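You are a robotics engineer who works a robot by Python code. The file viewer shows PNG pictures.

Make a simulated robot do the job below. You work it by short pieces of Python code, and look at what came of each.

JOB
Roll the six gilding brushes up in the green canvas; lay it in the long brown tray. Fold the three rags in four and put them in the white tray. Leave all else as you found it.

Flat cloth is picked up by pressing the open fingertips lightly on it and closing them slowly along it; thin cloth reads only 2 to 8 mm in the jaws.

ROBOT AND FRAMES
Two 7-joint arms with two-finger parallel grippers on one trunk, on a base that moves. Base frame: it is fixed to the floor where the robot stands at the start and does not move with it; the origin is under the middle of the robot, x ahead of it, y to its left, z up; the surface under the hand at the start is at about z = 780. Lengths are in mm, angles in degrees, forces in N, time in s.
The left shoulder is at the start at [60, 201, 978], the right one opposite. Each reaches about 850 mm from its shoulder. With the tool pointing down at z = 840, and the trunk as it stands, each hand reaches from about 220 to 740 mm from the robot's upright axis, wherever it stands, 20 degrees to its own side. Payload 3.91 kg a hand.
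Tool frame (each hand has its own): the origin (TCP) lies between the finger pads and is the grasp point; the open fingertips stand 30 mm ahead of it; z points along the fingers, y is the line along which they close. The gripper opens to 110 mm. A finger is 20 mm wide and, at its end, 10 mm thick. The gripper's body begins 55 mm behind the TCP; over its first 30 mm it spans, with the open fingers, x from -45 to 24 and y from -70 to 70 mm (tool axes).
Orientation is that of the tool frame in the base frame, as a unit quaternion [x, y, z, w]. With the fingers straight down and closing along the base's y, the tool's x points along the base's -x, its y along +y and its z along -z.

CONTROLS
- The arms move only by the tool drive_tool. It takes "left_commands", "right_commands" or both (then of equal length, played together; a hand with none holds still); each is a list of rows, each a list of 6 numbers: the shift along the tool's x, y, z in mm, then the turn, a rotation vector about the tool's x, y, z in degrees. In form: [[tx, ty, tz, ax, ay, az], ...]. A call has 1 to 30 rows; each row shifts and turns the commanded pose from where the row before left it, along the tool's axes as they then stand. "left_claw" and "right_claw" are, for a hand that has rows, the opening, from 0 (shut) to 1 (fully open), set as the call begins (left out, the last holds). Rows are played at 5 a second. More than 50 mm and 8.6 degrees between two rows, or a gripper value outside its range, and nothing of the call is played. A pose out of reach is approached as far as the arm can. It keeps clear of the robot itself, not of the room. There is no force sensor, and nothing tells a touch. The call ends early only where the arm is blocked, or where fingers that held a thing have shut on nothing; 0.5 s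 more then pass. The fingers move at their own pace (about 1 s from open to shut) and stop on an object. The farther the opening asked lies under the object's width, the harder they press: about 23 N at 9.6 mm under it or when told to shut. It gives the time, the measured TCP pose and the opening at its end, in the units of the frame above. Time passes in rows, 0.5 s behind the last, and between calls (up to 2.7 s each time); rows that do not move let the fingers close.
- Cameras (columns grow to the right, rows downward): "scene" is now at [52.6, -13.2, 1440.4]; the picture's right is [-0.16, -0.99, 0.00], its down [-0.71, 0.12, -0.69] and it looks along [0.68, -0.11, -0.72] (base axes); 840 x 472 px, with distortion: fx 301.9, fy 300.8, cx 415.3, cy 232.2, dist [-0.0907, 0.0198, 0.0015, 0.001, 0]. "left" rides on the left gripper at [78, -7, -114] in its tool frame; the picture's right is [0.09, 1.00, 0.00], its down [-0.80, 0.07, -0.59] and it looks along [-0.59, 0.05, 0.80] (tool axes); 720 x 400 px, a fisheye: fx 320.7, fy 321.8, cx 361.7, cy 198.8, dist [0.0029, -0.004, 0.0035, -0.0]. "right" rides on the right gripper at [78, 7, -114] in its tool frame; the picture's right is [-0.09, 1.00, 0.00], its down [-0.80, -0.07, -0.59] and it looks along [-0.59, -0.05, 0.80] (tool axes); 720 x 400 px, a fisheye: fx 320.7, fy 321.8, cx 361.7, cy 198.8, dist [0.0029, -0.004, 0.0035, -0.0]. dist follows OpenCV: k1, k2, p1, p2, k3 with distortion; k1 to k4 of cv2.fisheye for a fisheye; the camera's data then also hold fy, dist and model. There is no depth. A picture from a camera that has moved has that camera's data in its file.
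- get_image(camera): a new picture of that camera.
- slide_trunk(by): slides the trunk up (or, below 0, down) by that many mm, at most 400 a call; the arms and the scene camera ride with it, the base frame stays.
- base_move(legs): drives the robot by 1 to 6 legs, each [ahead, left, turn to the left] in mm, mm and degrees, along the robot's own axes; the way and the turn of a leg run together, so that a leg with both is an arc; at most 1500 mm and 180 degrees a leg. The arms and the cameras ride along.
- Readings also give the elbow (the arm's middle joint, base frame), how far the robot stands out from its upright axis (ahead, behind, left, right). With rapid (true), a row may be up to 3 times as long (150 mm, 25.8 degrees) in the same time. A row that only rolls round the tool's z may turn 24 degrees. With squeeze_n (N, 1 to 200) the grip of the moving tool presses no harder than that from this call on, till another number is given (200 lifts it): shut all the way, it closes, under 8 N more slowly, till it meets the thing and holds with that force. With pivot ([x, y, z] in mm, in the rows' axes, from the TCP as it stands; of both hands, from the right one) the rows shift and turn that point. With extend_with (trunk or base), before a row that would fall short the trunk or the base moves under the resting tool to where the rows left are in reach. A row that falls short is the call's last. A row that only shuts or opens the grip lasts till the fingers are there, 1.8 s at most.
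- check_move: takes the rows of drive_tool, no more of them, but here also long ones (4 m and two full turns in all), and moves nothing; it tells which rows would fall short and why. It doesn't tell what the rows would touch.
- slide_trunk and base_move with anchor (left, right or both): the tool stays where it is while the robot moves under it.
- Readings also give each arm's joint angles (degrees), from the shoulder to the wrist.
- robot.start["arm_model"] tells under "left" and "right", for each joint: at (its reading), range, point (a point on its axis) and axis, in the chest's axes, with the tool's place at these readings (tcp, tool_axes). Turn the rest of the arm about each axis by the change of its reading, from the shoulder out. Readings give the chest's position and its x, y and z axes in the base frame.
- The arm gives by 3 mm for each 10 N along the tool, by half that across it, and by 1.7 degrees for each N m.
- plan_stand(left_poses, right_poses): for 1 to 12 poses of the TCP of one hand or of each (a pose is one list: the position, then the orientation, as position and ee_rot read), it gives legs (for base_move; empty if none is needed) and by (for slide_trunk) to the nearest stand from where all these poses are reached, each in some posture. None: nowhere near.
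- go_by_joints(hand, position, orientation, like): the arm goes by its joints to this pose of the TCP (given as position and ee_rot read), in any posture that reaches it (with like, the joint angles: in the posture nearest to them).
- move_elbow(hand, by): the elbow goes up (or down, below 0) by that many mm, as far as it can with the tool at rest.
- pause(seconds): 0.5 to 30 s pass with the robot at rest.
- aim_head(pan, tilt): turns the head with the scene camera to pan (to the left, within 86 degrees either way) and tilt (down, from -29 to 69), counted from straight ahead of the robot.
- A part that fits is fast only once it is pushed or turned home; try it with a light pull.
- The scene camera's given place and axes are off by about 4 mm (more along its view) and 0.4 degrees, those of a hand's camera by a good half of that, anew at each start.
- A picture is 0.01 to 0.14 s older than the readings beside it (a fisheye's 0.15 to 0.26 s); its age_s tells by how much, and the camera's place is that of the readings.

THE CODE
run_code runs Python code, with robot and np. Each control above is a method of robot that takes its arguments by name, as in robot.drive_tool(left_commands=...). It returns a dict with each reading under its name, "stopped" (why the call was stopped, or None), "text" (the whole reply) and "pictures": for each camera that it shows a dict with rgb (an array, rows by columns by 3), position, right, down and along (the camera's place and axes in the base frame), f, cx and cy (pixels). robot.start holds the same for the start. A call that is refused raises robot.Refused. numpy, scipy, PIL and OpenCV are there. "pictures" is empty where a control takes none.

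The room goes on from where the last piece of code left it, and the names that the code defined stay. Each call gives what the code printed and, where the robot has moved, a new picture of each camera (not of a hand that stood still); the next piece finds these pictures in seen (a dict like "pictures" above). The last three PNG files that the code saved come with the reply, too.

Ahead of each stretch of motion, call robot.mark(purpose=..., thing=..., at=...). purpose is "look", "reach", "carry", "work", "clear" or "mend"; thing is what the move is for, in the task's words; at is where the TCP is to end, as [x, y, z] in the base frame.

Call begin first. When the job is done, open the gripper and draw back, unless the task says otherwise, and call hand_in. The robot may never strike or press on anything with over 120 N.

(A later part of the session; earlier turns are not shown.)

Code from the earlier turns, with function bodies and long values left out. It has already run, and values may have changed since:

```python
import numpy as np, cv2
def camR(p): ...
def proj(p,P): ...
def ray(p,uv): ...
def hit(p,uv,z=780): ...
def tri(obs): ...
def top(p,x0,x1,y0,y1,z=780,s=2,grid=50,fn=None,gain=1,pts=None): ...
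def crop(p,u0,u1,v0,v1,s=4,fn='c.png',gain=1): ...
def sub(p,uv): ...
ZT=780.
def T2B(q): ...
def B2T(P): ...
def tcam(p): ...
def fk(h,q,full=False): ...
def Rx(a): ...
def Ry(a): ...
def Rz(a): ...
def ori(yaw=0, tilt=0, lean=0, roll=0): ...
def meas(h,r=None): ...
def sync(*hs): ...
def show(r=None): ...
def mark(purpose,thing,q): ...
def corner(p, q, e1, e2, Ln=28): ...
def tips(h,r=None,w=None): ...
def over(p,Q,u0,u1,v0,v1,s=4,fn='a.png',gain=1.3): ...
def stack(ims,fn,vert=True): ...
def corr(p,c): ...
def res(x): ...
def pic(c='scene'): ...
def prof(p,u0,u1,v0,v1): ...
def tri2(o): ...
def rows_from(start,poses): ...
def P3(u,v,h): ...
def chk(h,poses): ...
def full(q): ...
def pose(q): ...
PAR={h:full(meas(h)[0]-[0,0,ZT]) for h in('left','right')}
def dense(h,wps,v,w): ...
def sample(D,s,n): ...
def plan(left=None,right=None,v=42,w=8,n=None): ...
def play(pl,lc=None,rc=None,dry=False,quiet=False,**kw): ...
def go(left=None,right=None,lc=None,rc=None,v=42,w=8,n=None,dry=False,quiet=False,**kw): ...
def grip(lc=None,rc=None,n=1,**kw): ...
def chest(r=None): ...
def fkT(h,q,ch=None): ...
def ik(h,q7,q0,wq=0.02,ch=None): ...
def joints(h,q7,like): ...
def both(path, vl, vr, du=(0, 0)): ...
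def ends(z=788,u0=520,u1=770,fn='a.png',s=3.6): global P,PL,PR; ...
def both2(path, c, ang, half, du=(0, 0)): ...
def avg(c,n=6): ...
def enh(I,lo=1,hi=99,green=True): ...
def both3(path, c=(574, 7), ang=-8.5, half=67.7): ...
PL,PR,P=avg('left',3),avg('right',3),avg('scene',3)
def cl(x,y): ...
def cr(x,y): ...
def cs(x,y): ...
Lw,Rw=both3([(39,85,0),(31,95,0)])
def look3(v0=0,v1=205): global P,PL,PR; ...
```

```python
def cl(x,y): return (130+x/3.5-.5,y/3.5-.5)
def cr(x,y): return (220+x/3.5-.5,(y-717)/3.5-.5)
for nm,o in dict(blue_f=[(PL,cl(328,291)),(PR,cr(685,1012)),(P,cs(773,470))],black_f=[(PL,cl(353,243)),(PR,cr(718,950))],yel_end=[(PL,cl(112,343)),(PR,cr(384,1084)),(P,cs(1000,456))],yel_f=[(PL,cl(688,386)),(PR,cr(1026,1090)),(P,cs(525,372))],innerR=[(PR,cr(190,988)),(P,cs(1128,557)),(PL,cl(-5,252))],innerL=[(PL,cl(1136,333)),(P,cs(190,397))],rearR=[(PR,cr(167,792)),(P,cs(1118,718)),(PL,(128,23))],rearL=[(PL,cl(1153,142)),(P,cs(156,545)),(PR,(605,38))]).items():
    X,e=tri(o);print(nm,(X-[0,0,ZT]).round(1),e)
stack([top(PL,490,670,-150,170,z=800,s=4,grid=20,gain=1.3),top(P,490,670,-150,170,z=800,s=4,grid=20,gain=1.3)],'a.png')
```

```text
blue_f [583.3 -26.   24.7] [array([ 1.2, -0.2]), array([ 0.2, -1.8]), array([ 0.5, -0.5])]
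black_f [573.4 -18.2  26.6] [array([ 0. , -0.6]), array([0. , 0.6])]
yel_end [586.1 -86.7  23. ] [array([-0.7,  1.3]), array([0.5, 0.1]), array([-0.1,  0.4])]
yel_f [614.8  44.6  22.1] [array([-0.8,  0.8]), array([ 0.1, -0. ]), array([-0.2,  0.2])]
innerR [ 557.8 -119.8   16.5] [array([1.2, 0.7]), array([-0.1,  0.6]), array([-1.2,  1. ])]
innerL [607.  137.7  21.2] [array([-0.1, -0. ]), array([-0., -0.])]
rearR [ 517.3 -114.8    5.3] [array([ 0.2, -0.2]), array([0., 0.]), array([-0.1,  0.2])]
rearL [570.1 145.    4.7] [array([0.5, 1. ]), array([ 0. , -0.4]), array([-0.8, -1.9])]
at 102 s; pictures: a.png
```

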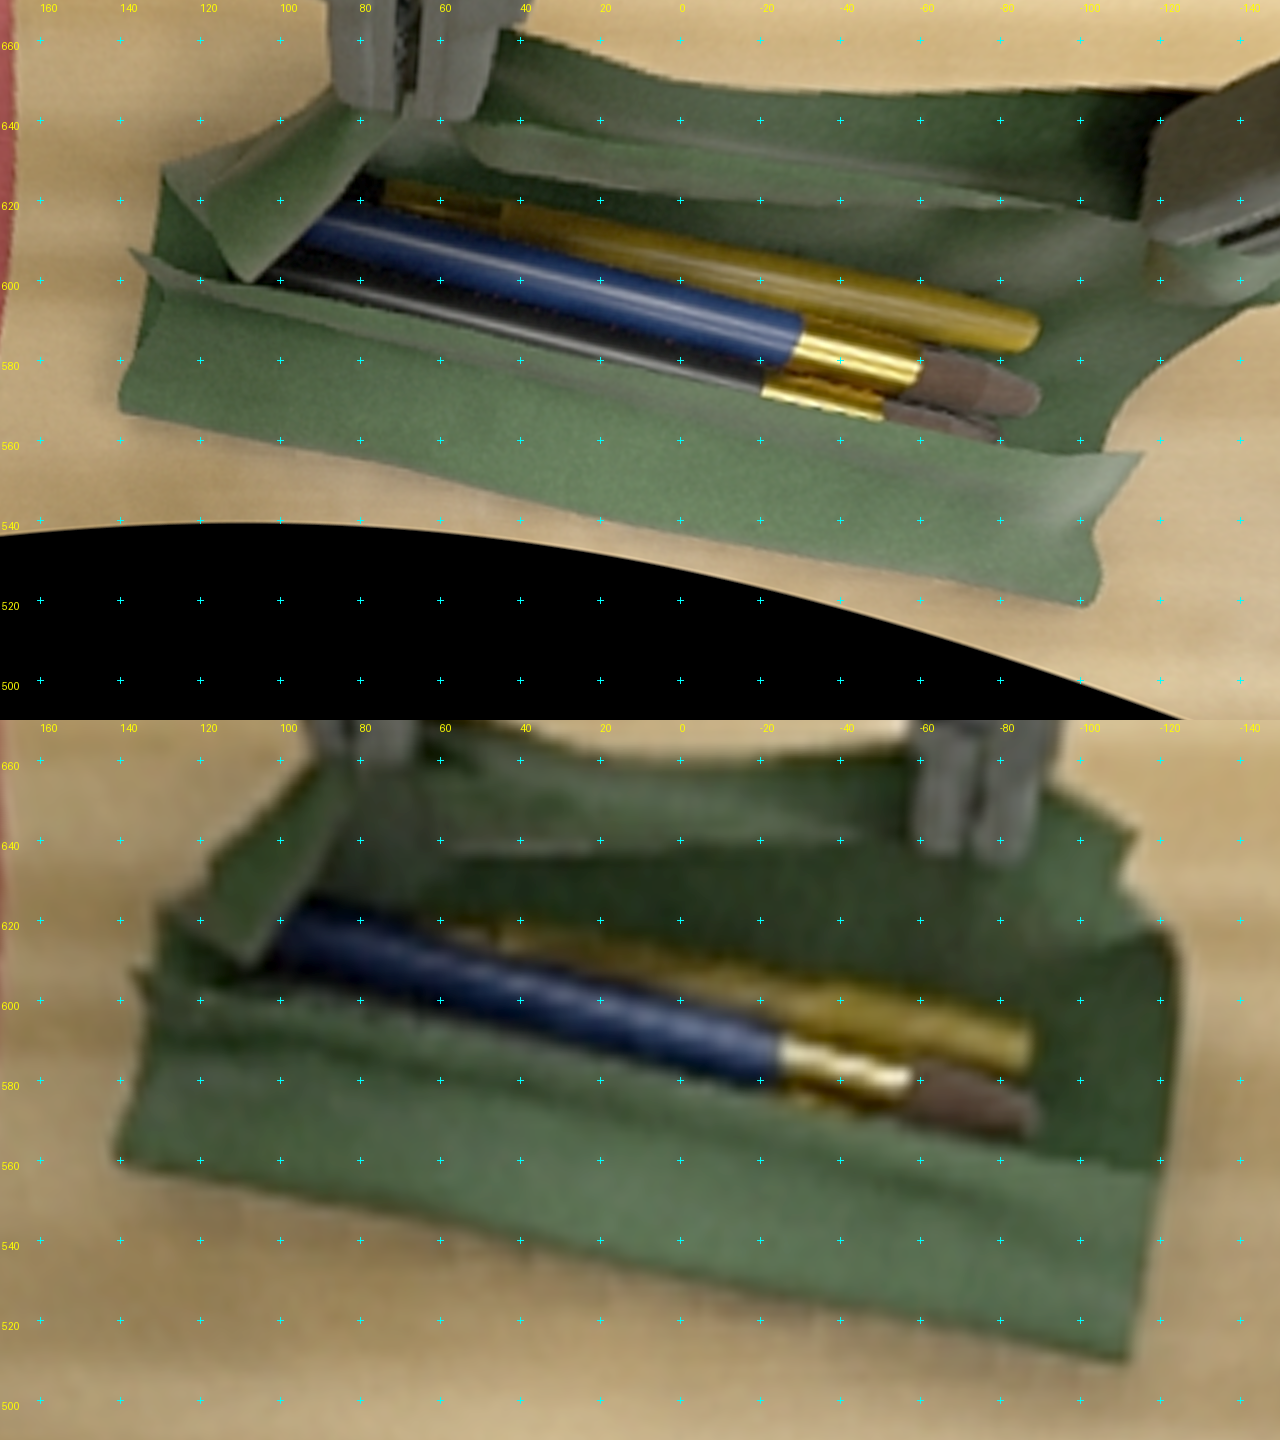

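```python
mark('mend','outer flap of the green canvas, laid open',(692,-10,33))
Lw,Rw=both3([(45,80,0),(80,62,0),(108,32,0),(121,8,0),(122,3,0)])
r=go(Lw,Rw,v=12)
PL,PR,P=avg('left',2),avg('right',2),avg('scene',3)
crop(P,340,490,220,320,9,'c.png',1.2)
```

```text
left [704.6  56.1  33.3] err [-0.1  0.2  0.3] [-0.1 -0.1 -0.1] w 2.0 q [-11.4, 57.7, 9.2, 70.8, -31.0, 61.6, 25.1] elb [ 474.  211. 1167.]
right [683.3 -77.8  34. ] err [-1.3  0.2  1. ] [-0.  -0.2  0.2] w 2.9 q [1.7, 56.5, 28.5, 78.3, -48.5, 65.2, 52.6] elb [ 474. -273. 1150.]
t 104.8 stopped None chest [136.   1. 978.] [133.6, -20.8, -8.7] [620.0, 290.0, 290.0, 350.0]
at 105 s; pictures: scene, right, left, c.png
```

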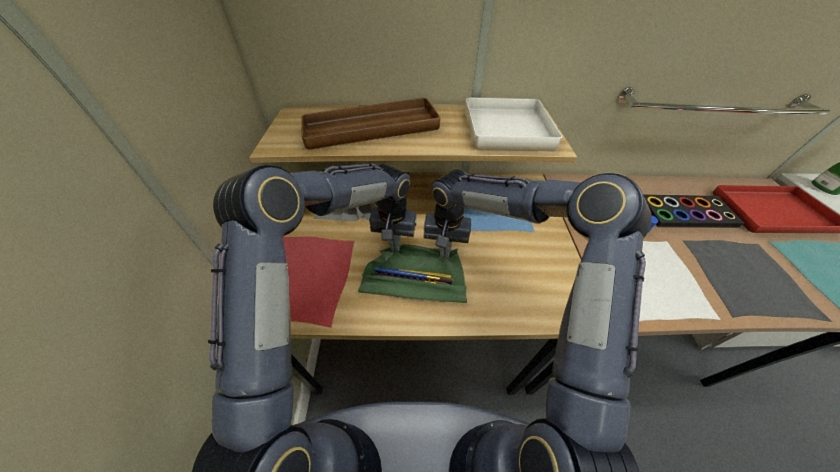

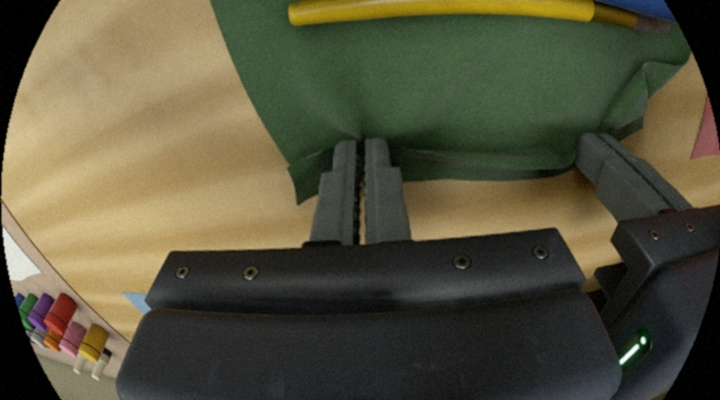

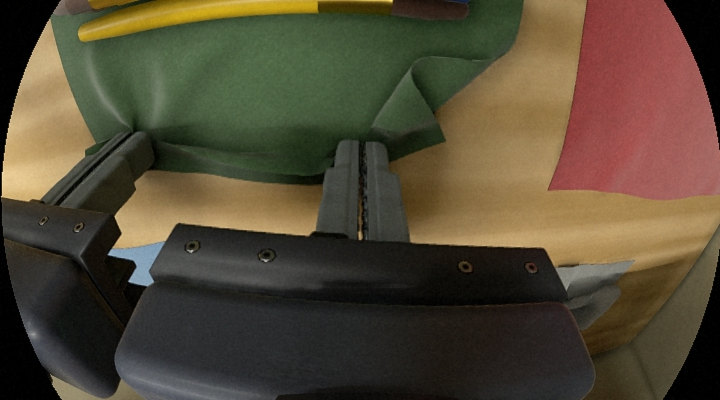

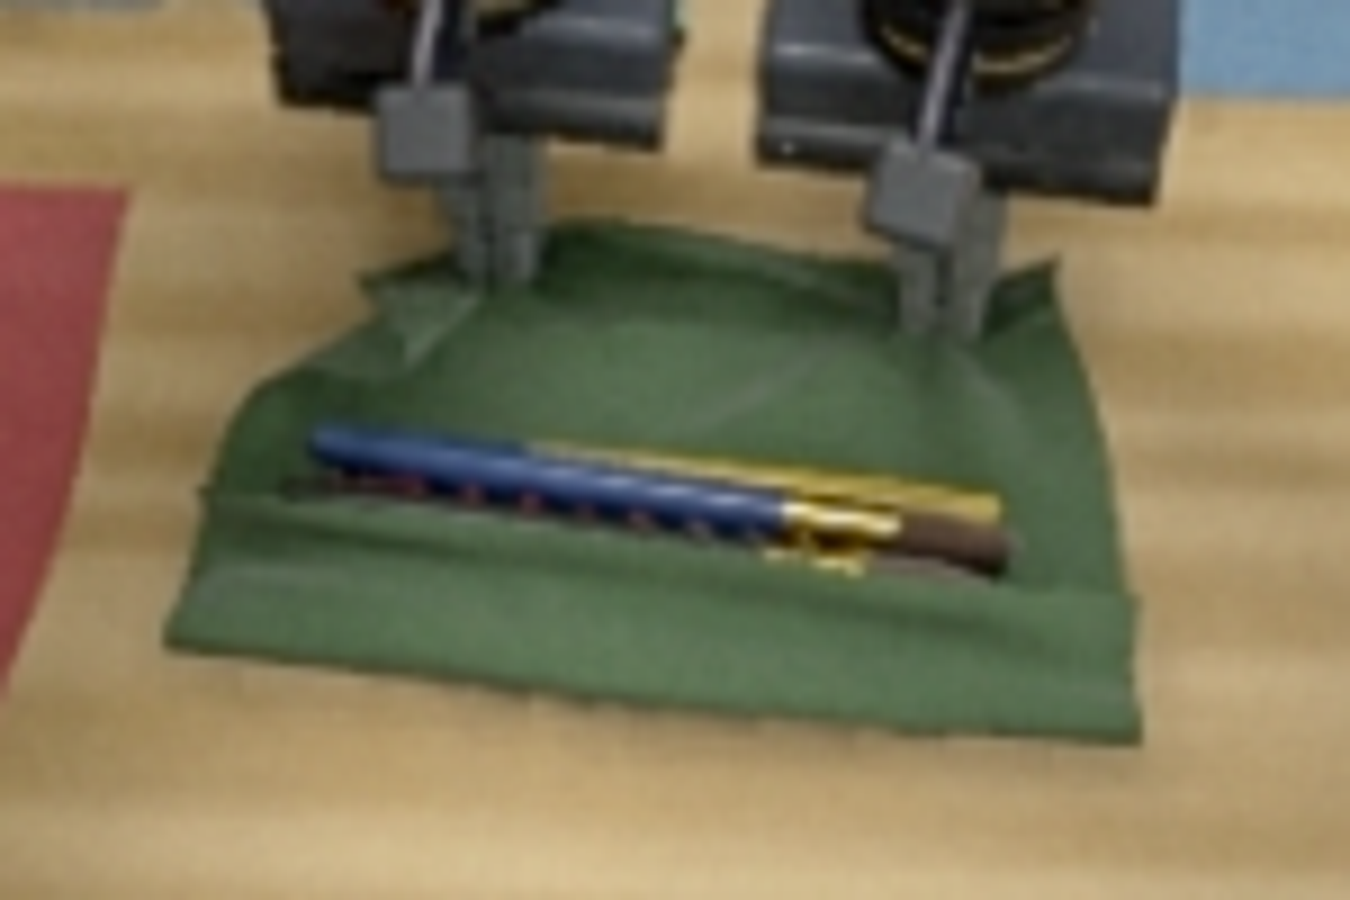

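```python
a_=PAR['left'].copy();b_=PAR['right'].copy()
r=go([(a_[0]+2,a_[1]+9,32,-9)],[(b_[0]-1,b_[1]-9,32,-9)],lc=36,rc=36,n=3,quiet=True)
mark('reach','inner edge of the green canvas',(590,5,85))
r=go([(704,67,60,-9),(660,75,85,-9),(610,80,88,-9)],[(681,-85,60,-9),(638,-76,85,-9),(587,-69,88,-9)],v=24)
PL,PR,P=avg('left',3),avg('right',3),avg('scene',3)
stack([crop(PL,130,500,30,235,3.5,None,1.3),crop(PR,220,590,30,235,3.5,None,1.3)],'a.png')
stack([top(PL,500,740,-150,170,z=782,s=3,grid=20,gain=1.3),top(PR,500,740,-150,170,z=782,s=3,grid=20,gain=1.3)],'b.png',False)
crop(P,340,490,220,320,9,'c.png',1.2)
```

```text
left [610.2  80.5  87.6] err [ 0.2  0.5 -0.4] [-0.1 -0.1  0.1] w 36.0 q [-11.8, 39.3, 10.8, 94.4, -30.6, 58.0, 30.7] elb [ 403.  250. 1238.]
right [585.6 -68.8  88.4] err [-1.4  0.2  0.4] [-0.1  0.2  0.2] w 35.9 q [0.8, 41.4, 32.1, 98.7, -44.1, 63.4, 61.8] elb [ 417. -291. 1215.]
t 107.9 stopped None chest [135.   1. 977.] [133.6, -20.8, -8.7] [530.0, 290.0, 320.0, 360.0]
at 108 s; pictures: scene, right, left, a.png, b.png, c.png
```

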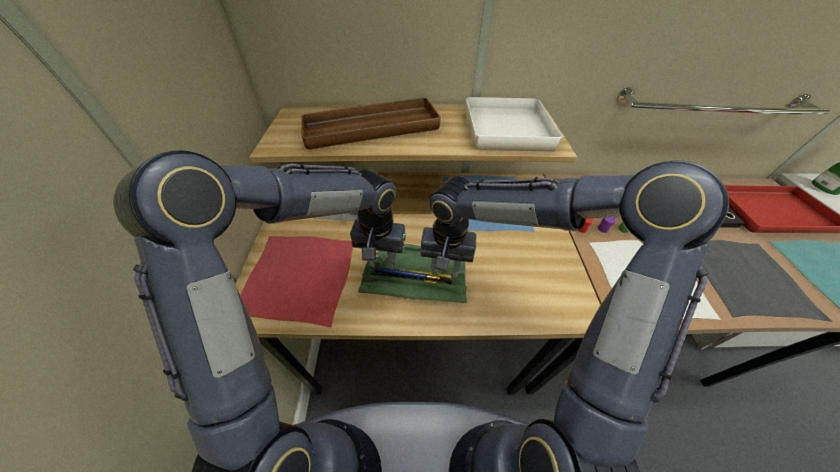

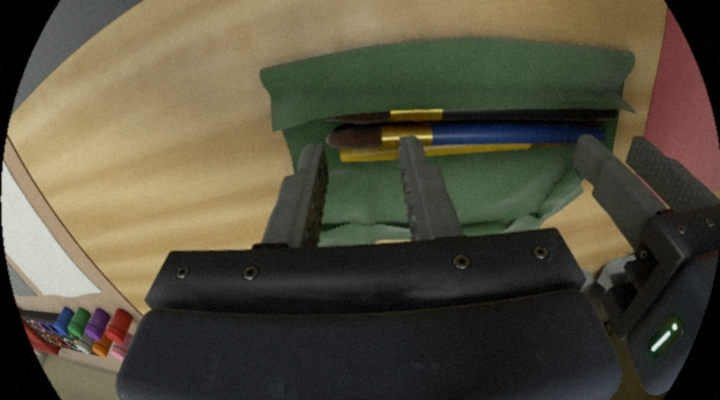

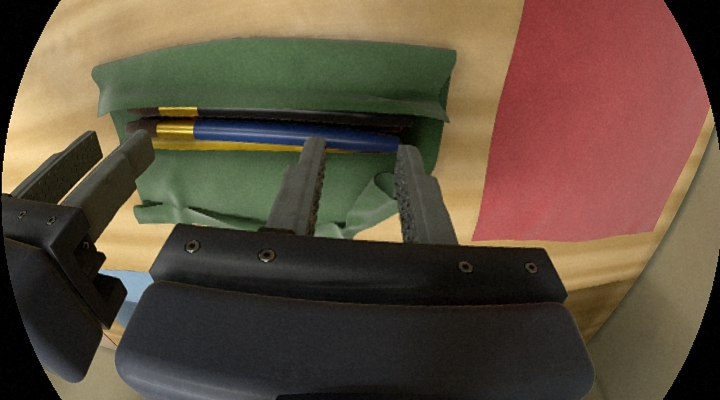

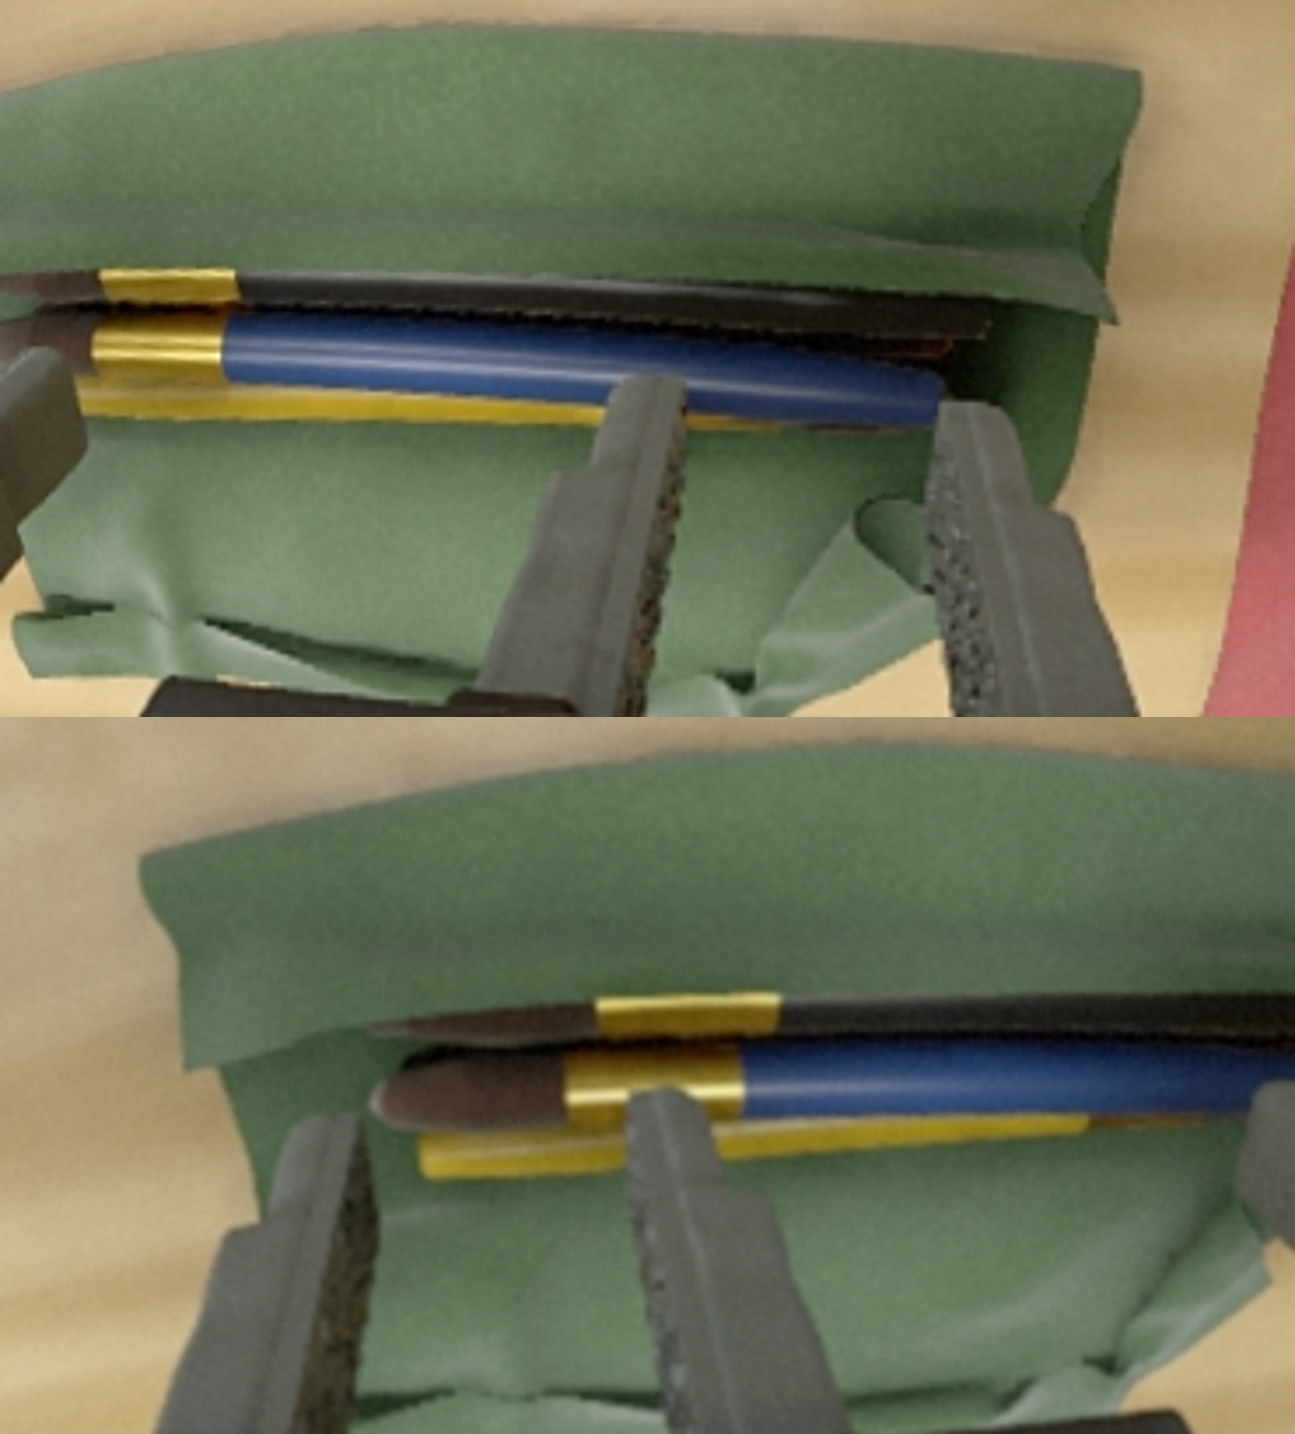

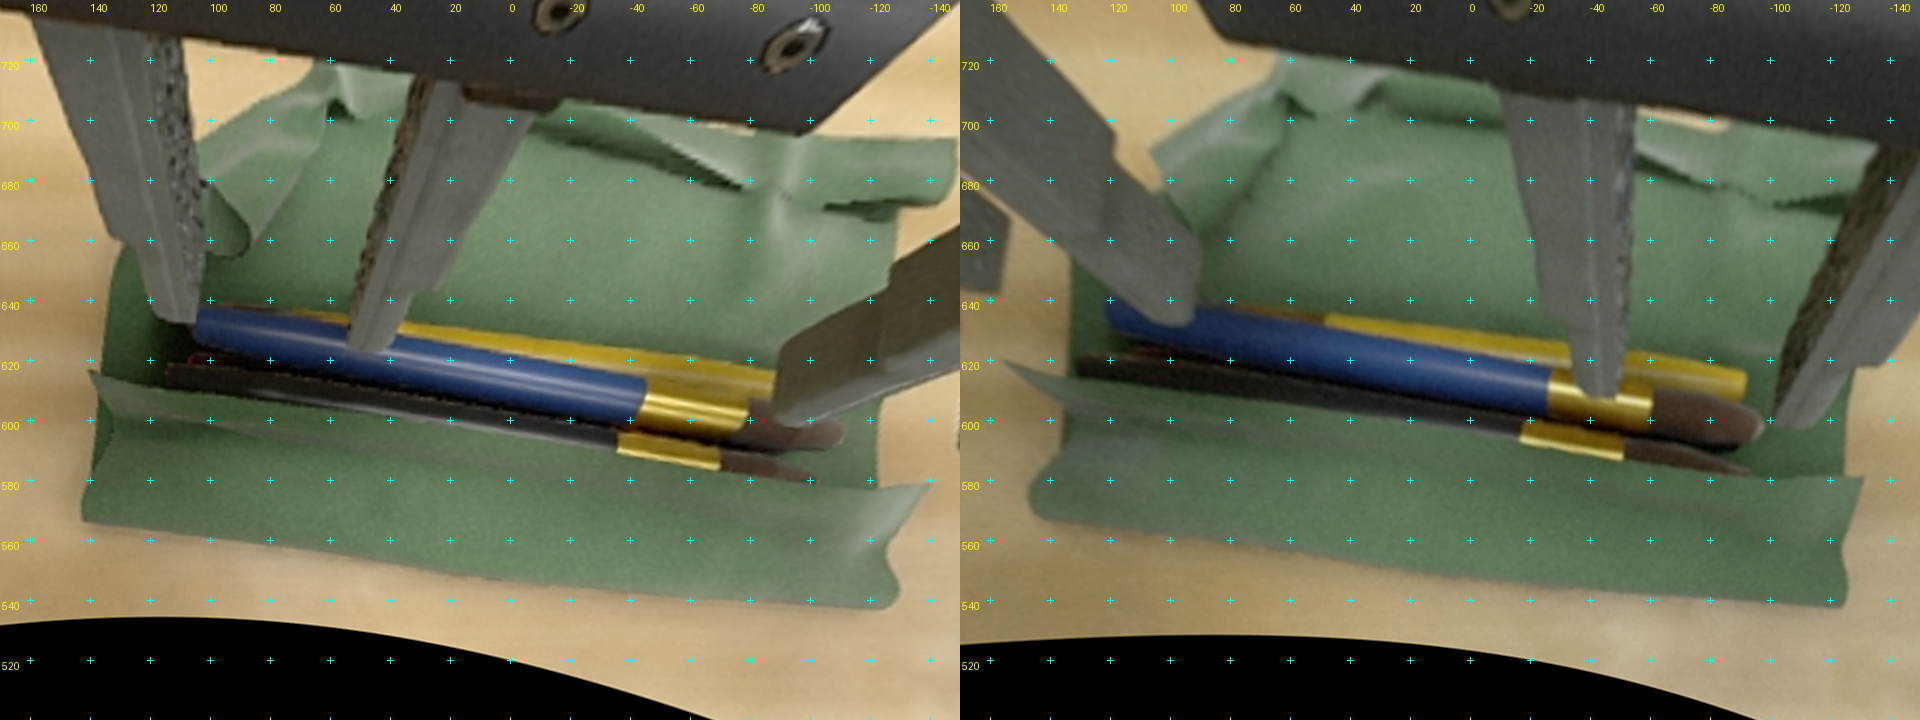

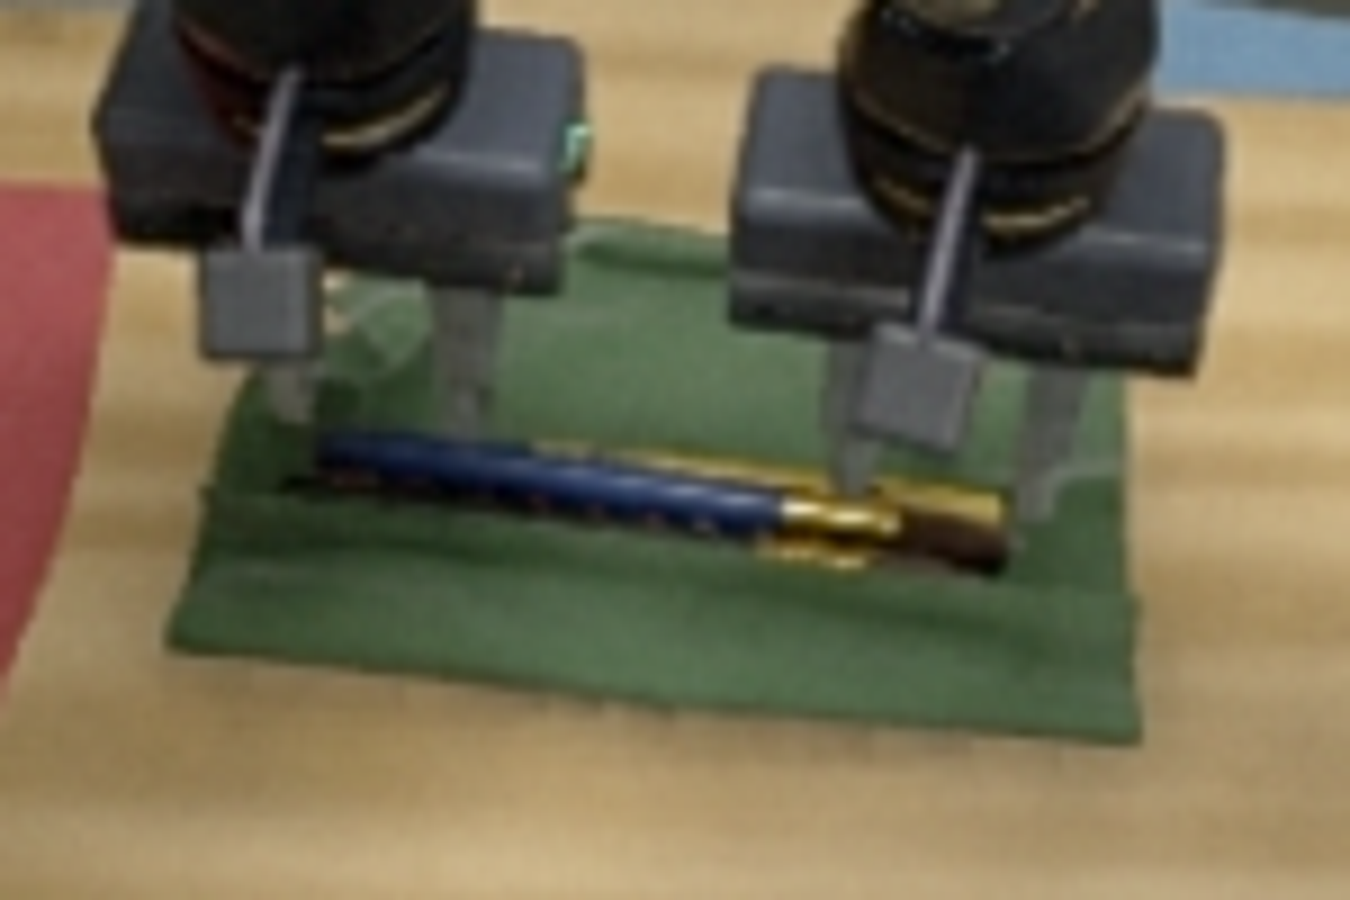

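```python
def cl(x,y): return (130+x/3.5-.5,30+y/3.5-.5)
def cr(x,y): return (220+x/3.5-.5,30+(y-717)/3.5-.5)
def cs(x,y): return (340+x/9-.5,220+y/9-.5)
for nm,o in dict(blue_f=[(PL,cl(222,345)),(PR,cr(742,1082)),(P,cs(783,520))],black_f_front=[(PL,cl(237,302)),(PR,cr(780,1031))],edge_at_f=[(PL,cl(234,269)),(PR,cr(778,994))],yel_end=[(PR,cr(420,1156)),(P,cs(1005,503))],innerR=[(PR,cr(186,1072)),(P,cs(1140,597)),(PL,(99,116))],innerL=[(PL,cl(1119,322)),(P,cs(195,488)),(PR,(634,113))],rearR=[(PR,cr(142,860)),(P,cs(1141,742)),(PL,(93,68))],rearL=[(PL,cl(1141,70)),(P,cs(165,648))],blk_end=[(PL,cl(990,322)),(PR,(616,118))],blue_end=[(PL,cl(944,400)),(PR,(607,135)),(P,cs(313,448))]).items():
    X,e=tri(o);print(nm,(X-[0,0,ZT]).round(1),e)
stack([top(PL,520,660,-150,170,z=808,s=4.5,grid=20,gain=1.4),top(PR,520,660,-150,170,z=808,s=4.5,grid=20,gain=1.4)],'a.png')
```

```text
blue_f [596.6 -28.5  24.4] [array([ 0.7, -0.4]), array([ 0. , -2.6]), array([ 0.3, -0.7])]
black_f_front [588.3 -21.4  27.5] [array([-0. ,  0.7]), array([-0. , -0.8])]
edge_at_f [582.2 -20.7  26.5] [array([-0. ,  0.6]), array([-0. , -0.6])]
yel_end [603.  -89.   18.9] [array([-1.3,  1.3]), array([-0.4,  0.3])]
innerR [ 576.7 -126.    12.5] [array([ 0.7, -0.9]), array([0.1, 0.2]), array([-0.4,  1.2])]
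innerL [609.9 136.8  17.5] [array([0.4, 0.5]), array([ 0.1, -0.3]), array([-0.4, -1.5])]
rearR [ 537.8 -123.2    3.5] [array([-0.1, -0.4]), array([ 0. , -0.1]), array([ 0.1, -0. ])]
rearL [565.9 142.3   2.8] [array([-0.2, -0.1]), array([-0.1, -0. ])]
blk_end [607.9 111.7  23.8] [array([-0.3,  2.6]), array([ 0. , -2.2])]
blue_end [620.6 103.9  23.9] [array([ 0.3, -0.4]), array([-0.6, -2.2]), array([ 0. , -0.7])]
at 108 s; pictures: a.png
```

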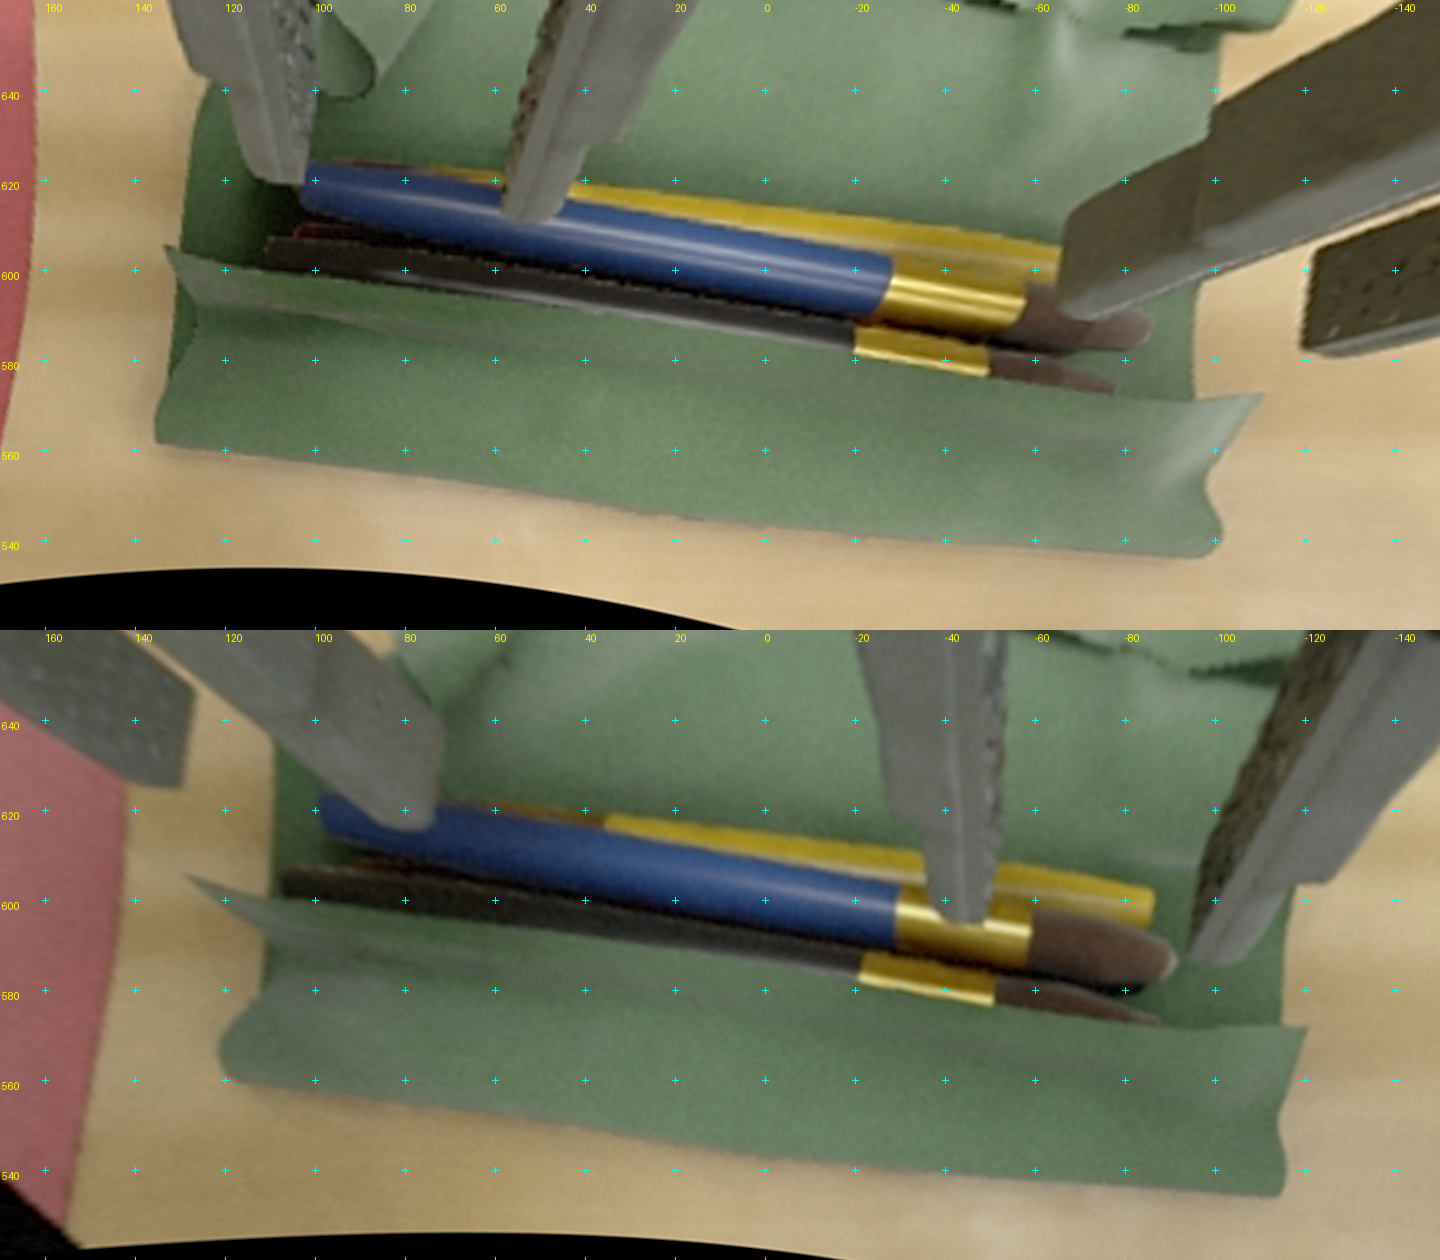

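```python
mark('reach','inner edge of the green canvas',(567,0,46))
r=go([(582,74,70,-8.5),(576.5,72,58,-8.5),(576.5,72,45.5,-8.5)],[(561,-71,70,-8.5),(556.5,-72,58,-8.5),(556.5,-72,45.5,-8.5)],lc=32,rc=32,v=10)
PL,PR=pic('left'),pic('right')
stack([crop(PL,200,520,60,245,2.8,None,1.3),crop(PR,200,520,60,245,2.8,None,1.3)],'a.png',False)
```

```text
left [576.5  72.3  45.7] err [-0.   0.3  0.2] [-0.1 -0.   0. ] w 32.0 q [-13.6, 40.7, 8.7, 102.9, -33.0, 49.1, 36.8] elb [ 408.  240. 1235.]
right [554.6 -71.8  46.4] err [-1.9  0.2  0.9] [-0.   0.2  0.1] w 32.0 q [1.5, 42.5, 30.2, 107.1, -48.6, 55.5, 67.3] elb [ 421. -292. 1209.]
t 110.0 stopped None chest [135.   1. 977.] [133.6, -20.8, -8.7] [500.0, 290.0, 310.0, 370.0]
at 110 s; pictures: scene, right, left, a.png
```

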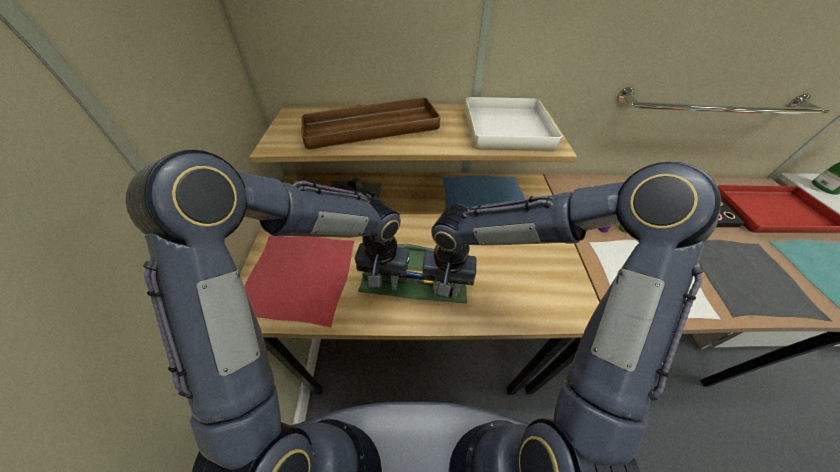

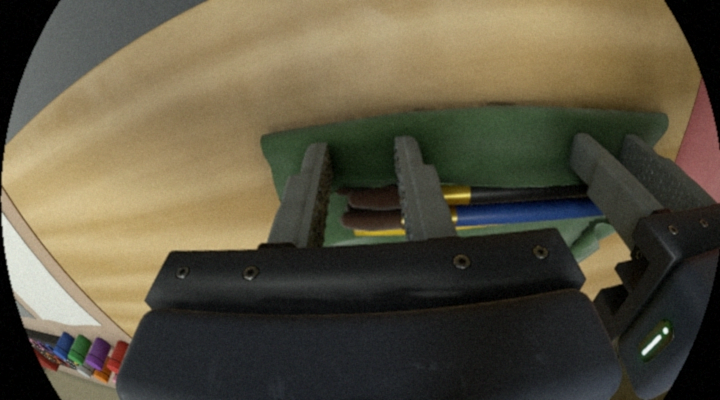

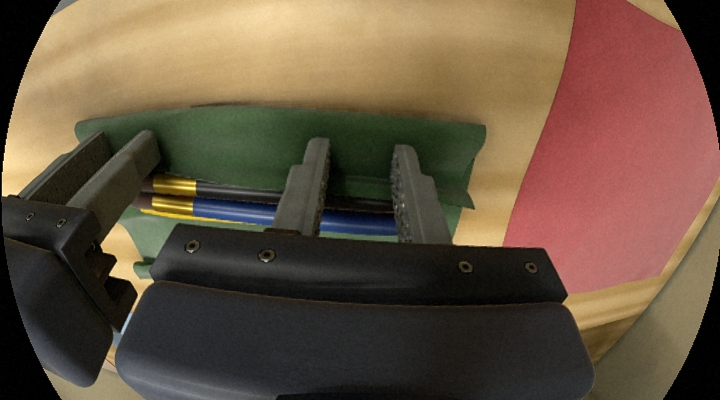

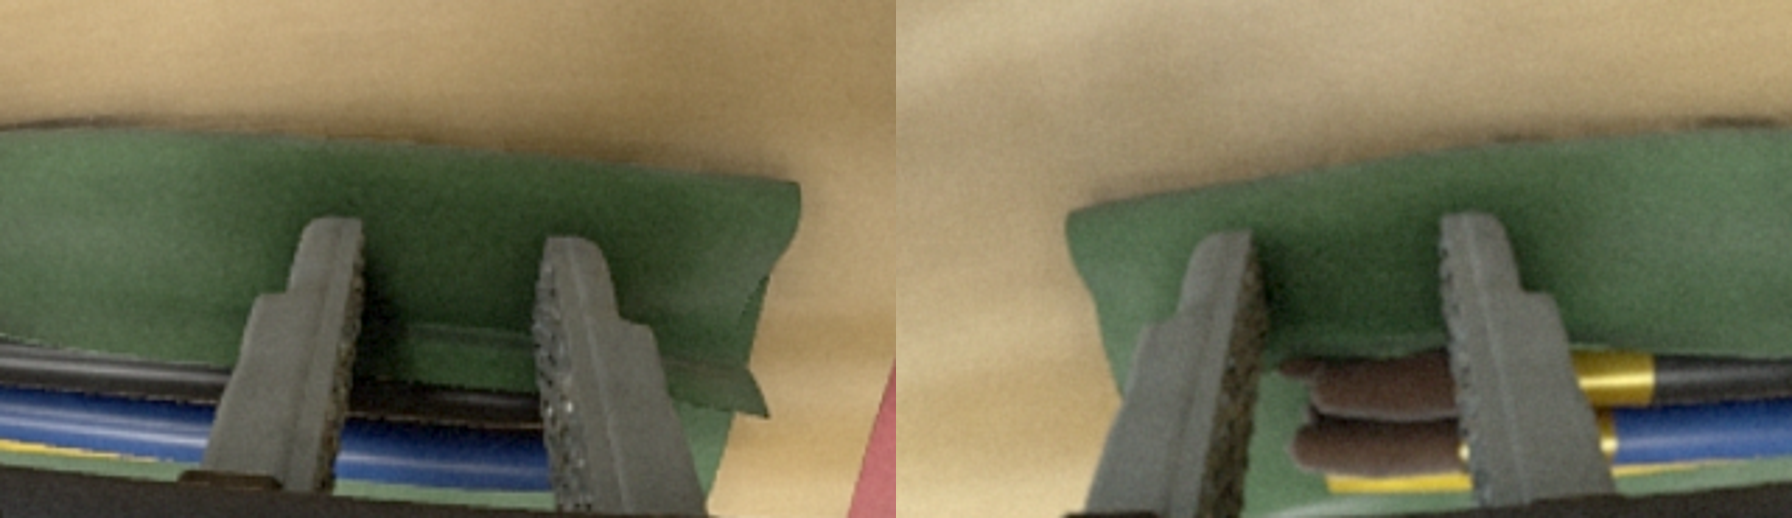

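```python
r=go([(576.2,70,44.3,-8.5),(576,68,44.3,-8.5)],[(556.8,-70,45,-8.5),(557,-68,45,-8.5)],lc=0,rc=0,n=10,squeeze_n=7)
mark('work','green canvas, inner turn',(588,-3,66))
r=go([(577,68,56,-8.5),(586,66.5,66,-8.5),(598,65,66,-8.5)],[(558,-68,56,-8.5),(567,-69.5,66,-8.5),(579,-71,66,-8.5)],v=8,squeeze_n=12)
look3(40,245)
```

```text
left [575.7  69.3  46. ] err [-0.3  1.3  1.7] [-0.   0.3 -0.1] w 2.2 q [-14.0, 41.1, 8.7, 102.5, -32.8, 49.6, 37.0] elb [ 409.  238. 1235.]
right [555.5 -68.5  46.5] err [-1.5 -0.5  1.5] [-0.   0.3  0.3] w 1.9 q [1.0, 42.9, 30.1, 106.5, -48.4, 55.8, 67.3] elb [ 422. -290. 1208.]
t 114.6 stopped None chest [135.   1. 977.] [133.6, -20.8, -8.7] [500.0, 290.0, 300.0, 360.0]
left [597.2  65.6  65.4] err [-0.8  0.6 -0.6] [ 0.1 -0.1 -0.1] w 2.0 q [-12.9, 41.4, 11.1, 97.3, -32.6, 54.3, 35.5] elb [ 411.  242. 1233.]
right [577.6 -70.6  65.9] err [-1.4  0.4 -0.1] [0.1 0.  0.3] w 1.9 q [1.3, 42.5, 30.9, 101.7, -46.3, 59.5, 63.3] elb [ 421. -292. 1210.]
t 116.2 stopped None chest [135.   1. 977.] [133.6, -20.8, -8.7] [520.0, 290.0, 310.0, 370.0]
at 116 s; pictures: scene, right, left, a.png, c.png
```

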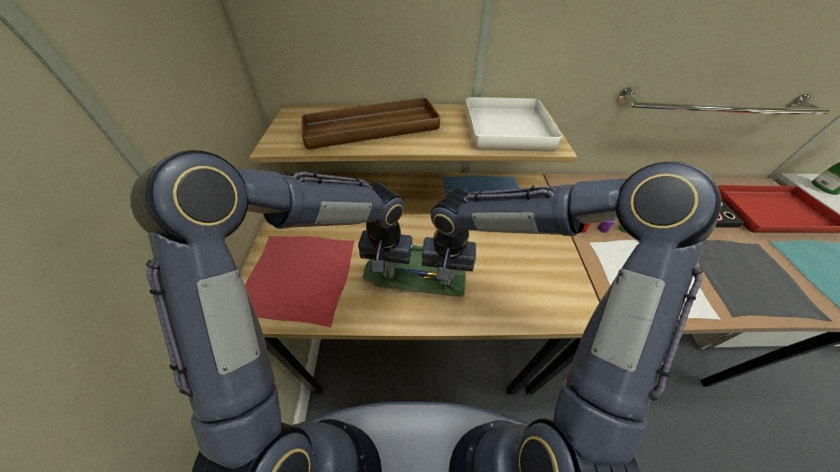

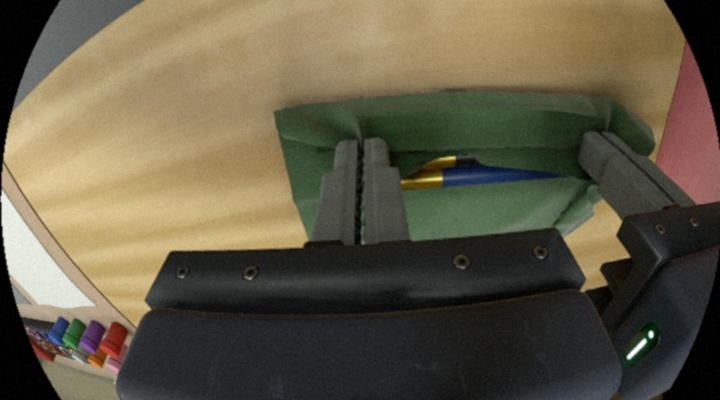

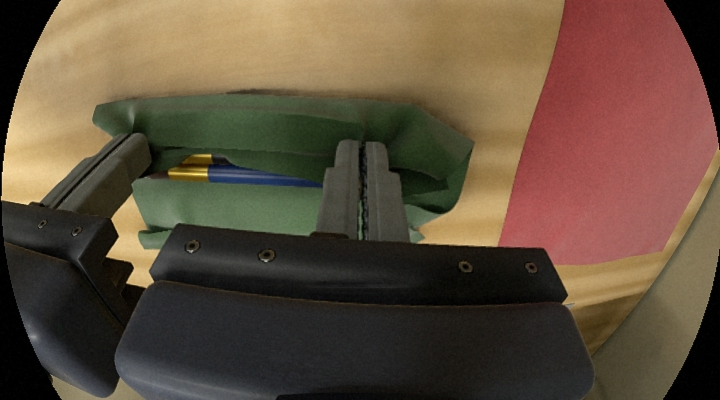

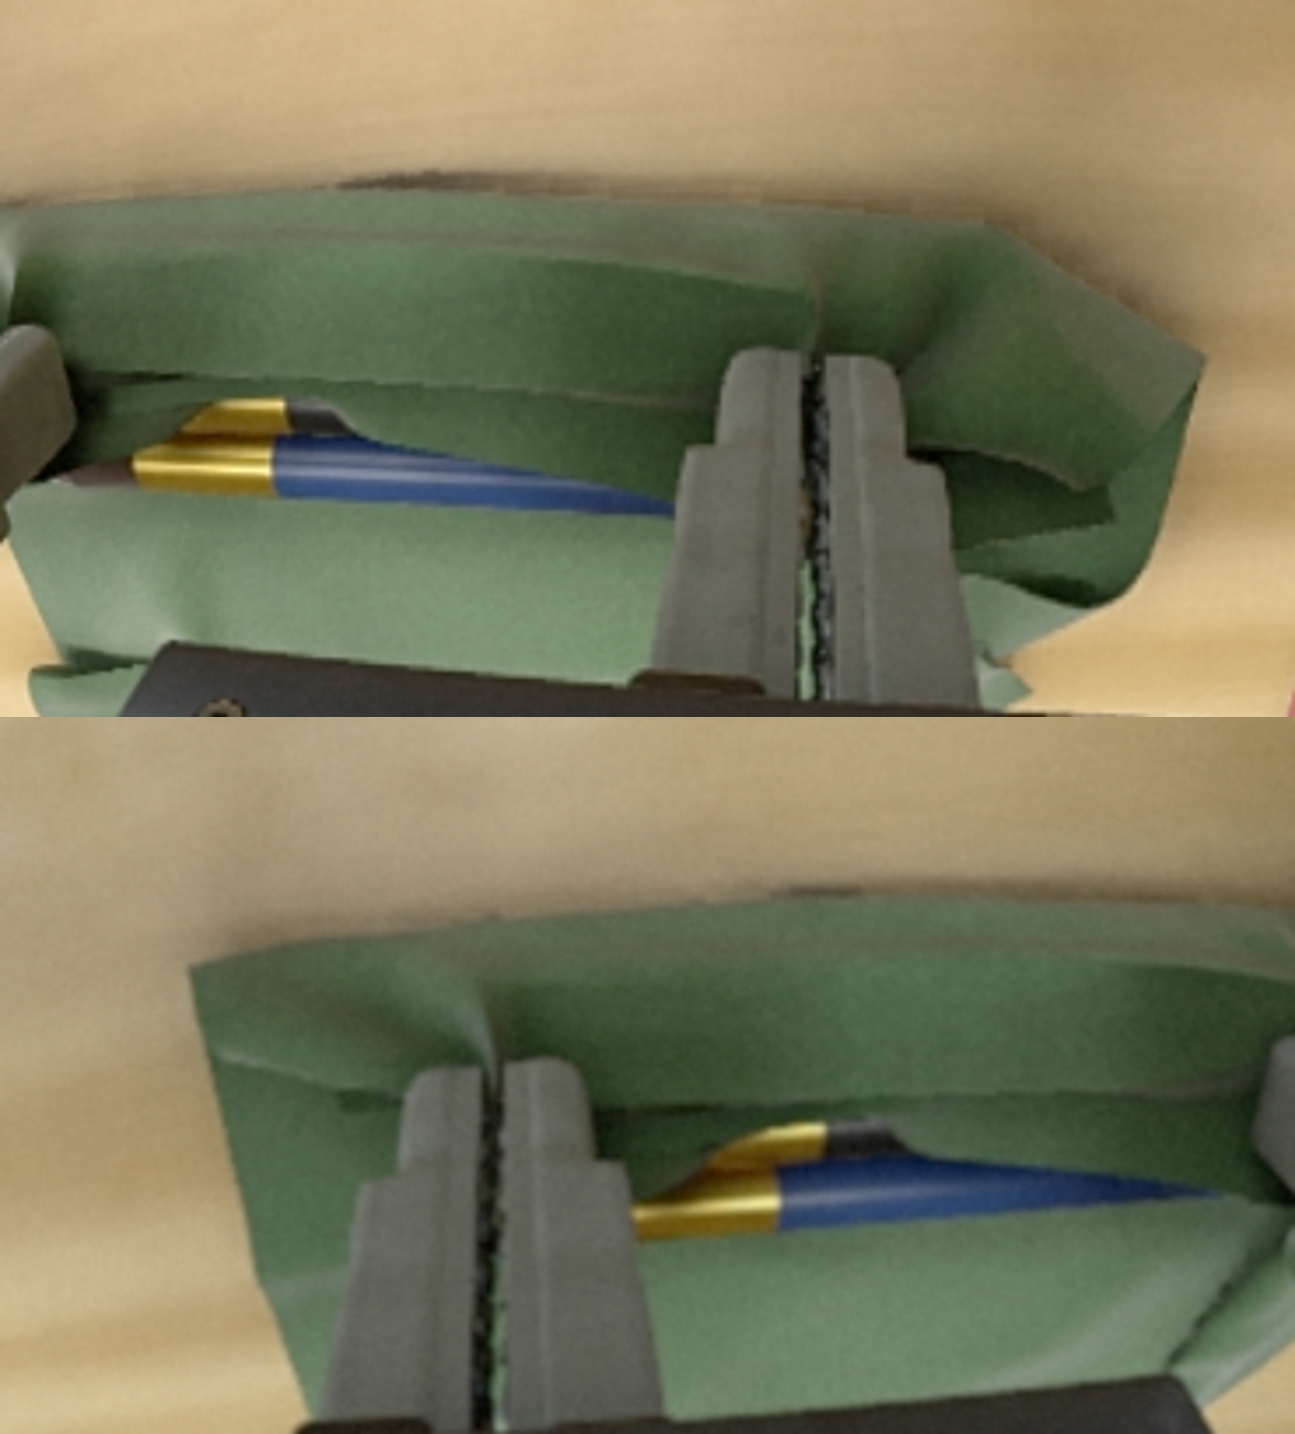

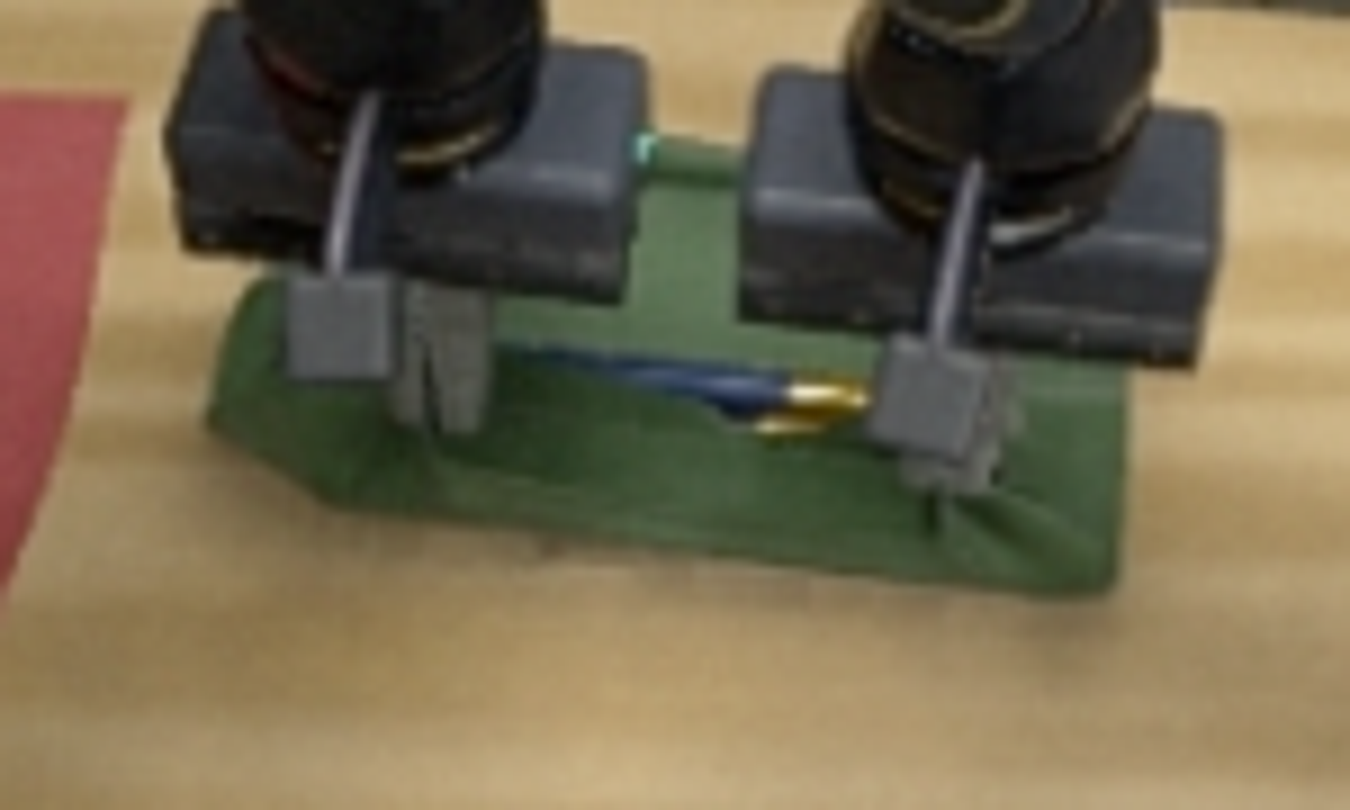

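```python
stack([enh(top(PL,530,660,-150,170,z=808,s=4.8,grid=20),2,98),enh(top(PR,530,660,-150,170,z=808,s=4.8,grid=20),2,98)],'a.png')
def cl(x,y): return (130+x/3.5-.5,40+y/3.5-.5)
def cr(x,y): return (220+x/3.5-.5,40+(y-717)/3.5-.5)
def cs(x,y): return (340+x/9-.5,230+y/9-.5)
for nm,o in dict(blue_f=[(PL,cl(273,468)),(PR,cr(778,1198)),(P,cs(790,392))],blk=[(PL,cl(286,401)),(PR,cr(824,1123))],e2=[(PL,cl(352,434)),(PR,cr(915,1154))]).items():
    X,e=tri(o);print(nm,(X-[0,0,ZT]).round(1),e)
print(hit(P,[cs(700,556)],785),hit(PL,[cl(500,190)],788))
```

```text
blue_f [607.6 -30.3  23.5] [array([ 0.1, -0.1]), array([ 0.2, -0. ]), array([ 0.1, -0. ])]
blk [593.7 -22.   25.7] [array([-0.,  0.]), array([-0., -0.])]
e2 [598.6  -8.8  31.1] [array([-0. ,  0.6]), array([-0. , -0.6])]
[[566.0661381   -5.11324801 785.        ]] [[567.82263438  17.15861665 788.        ]]
at 116 s; pictures: a.png
```

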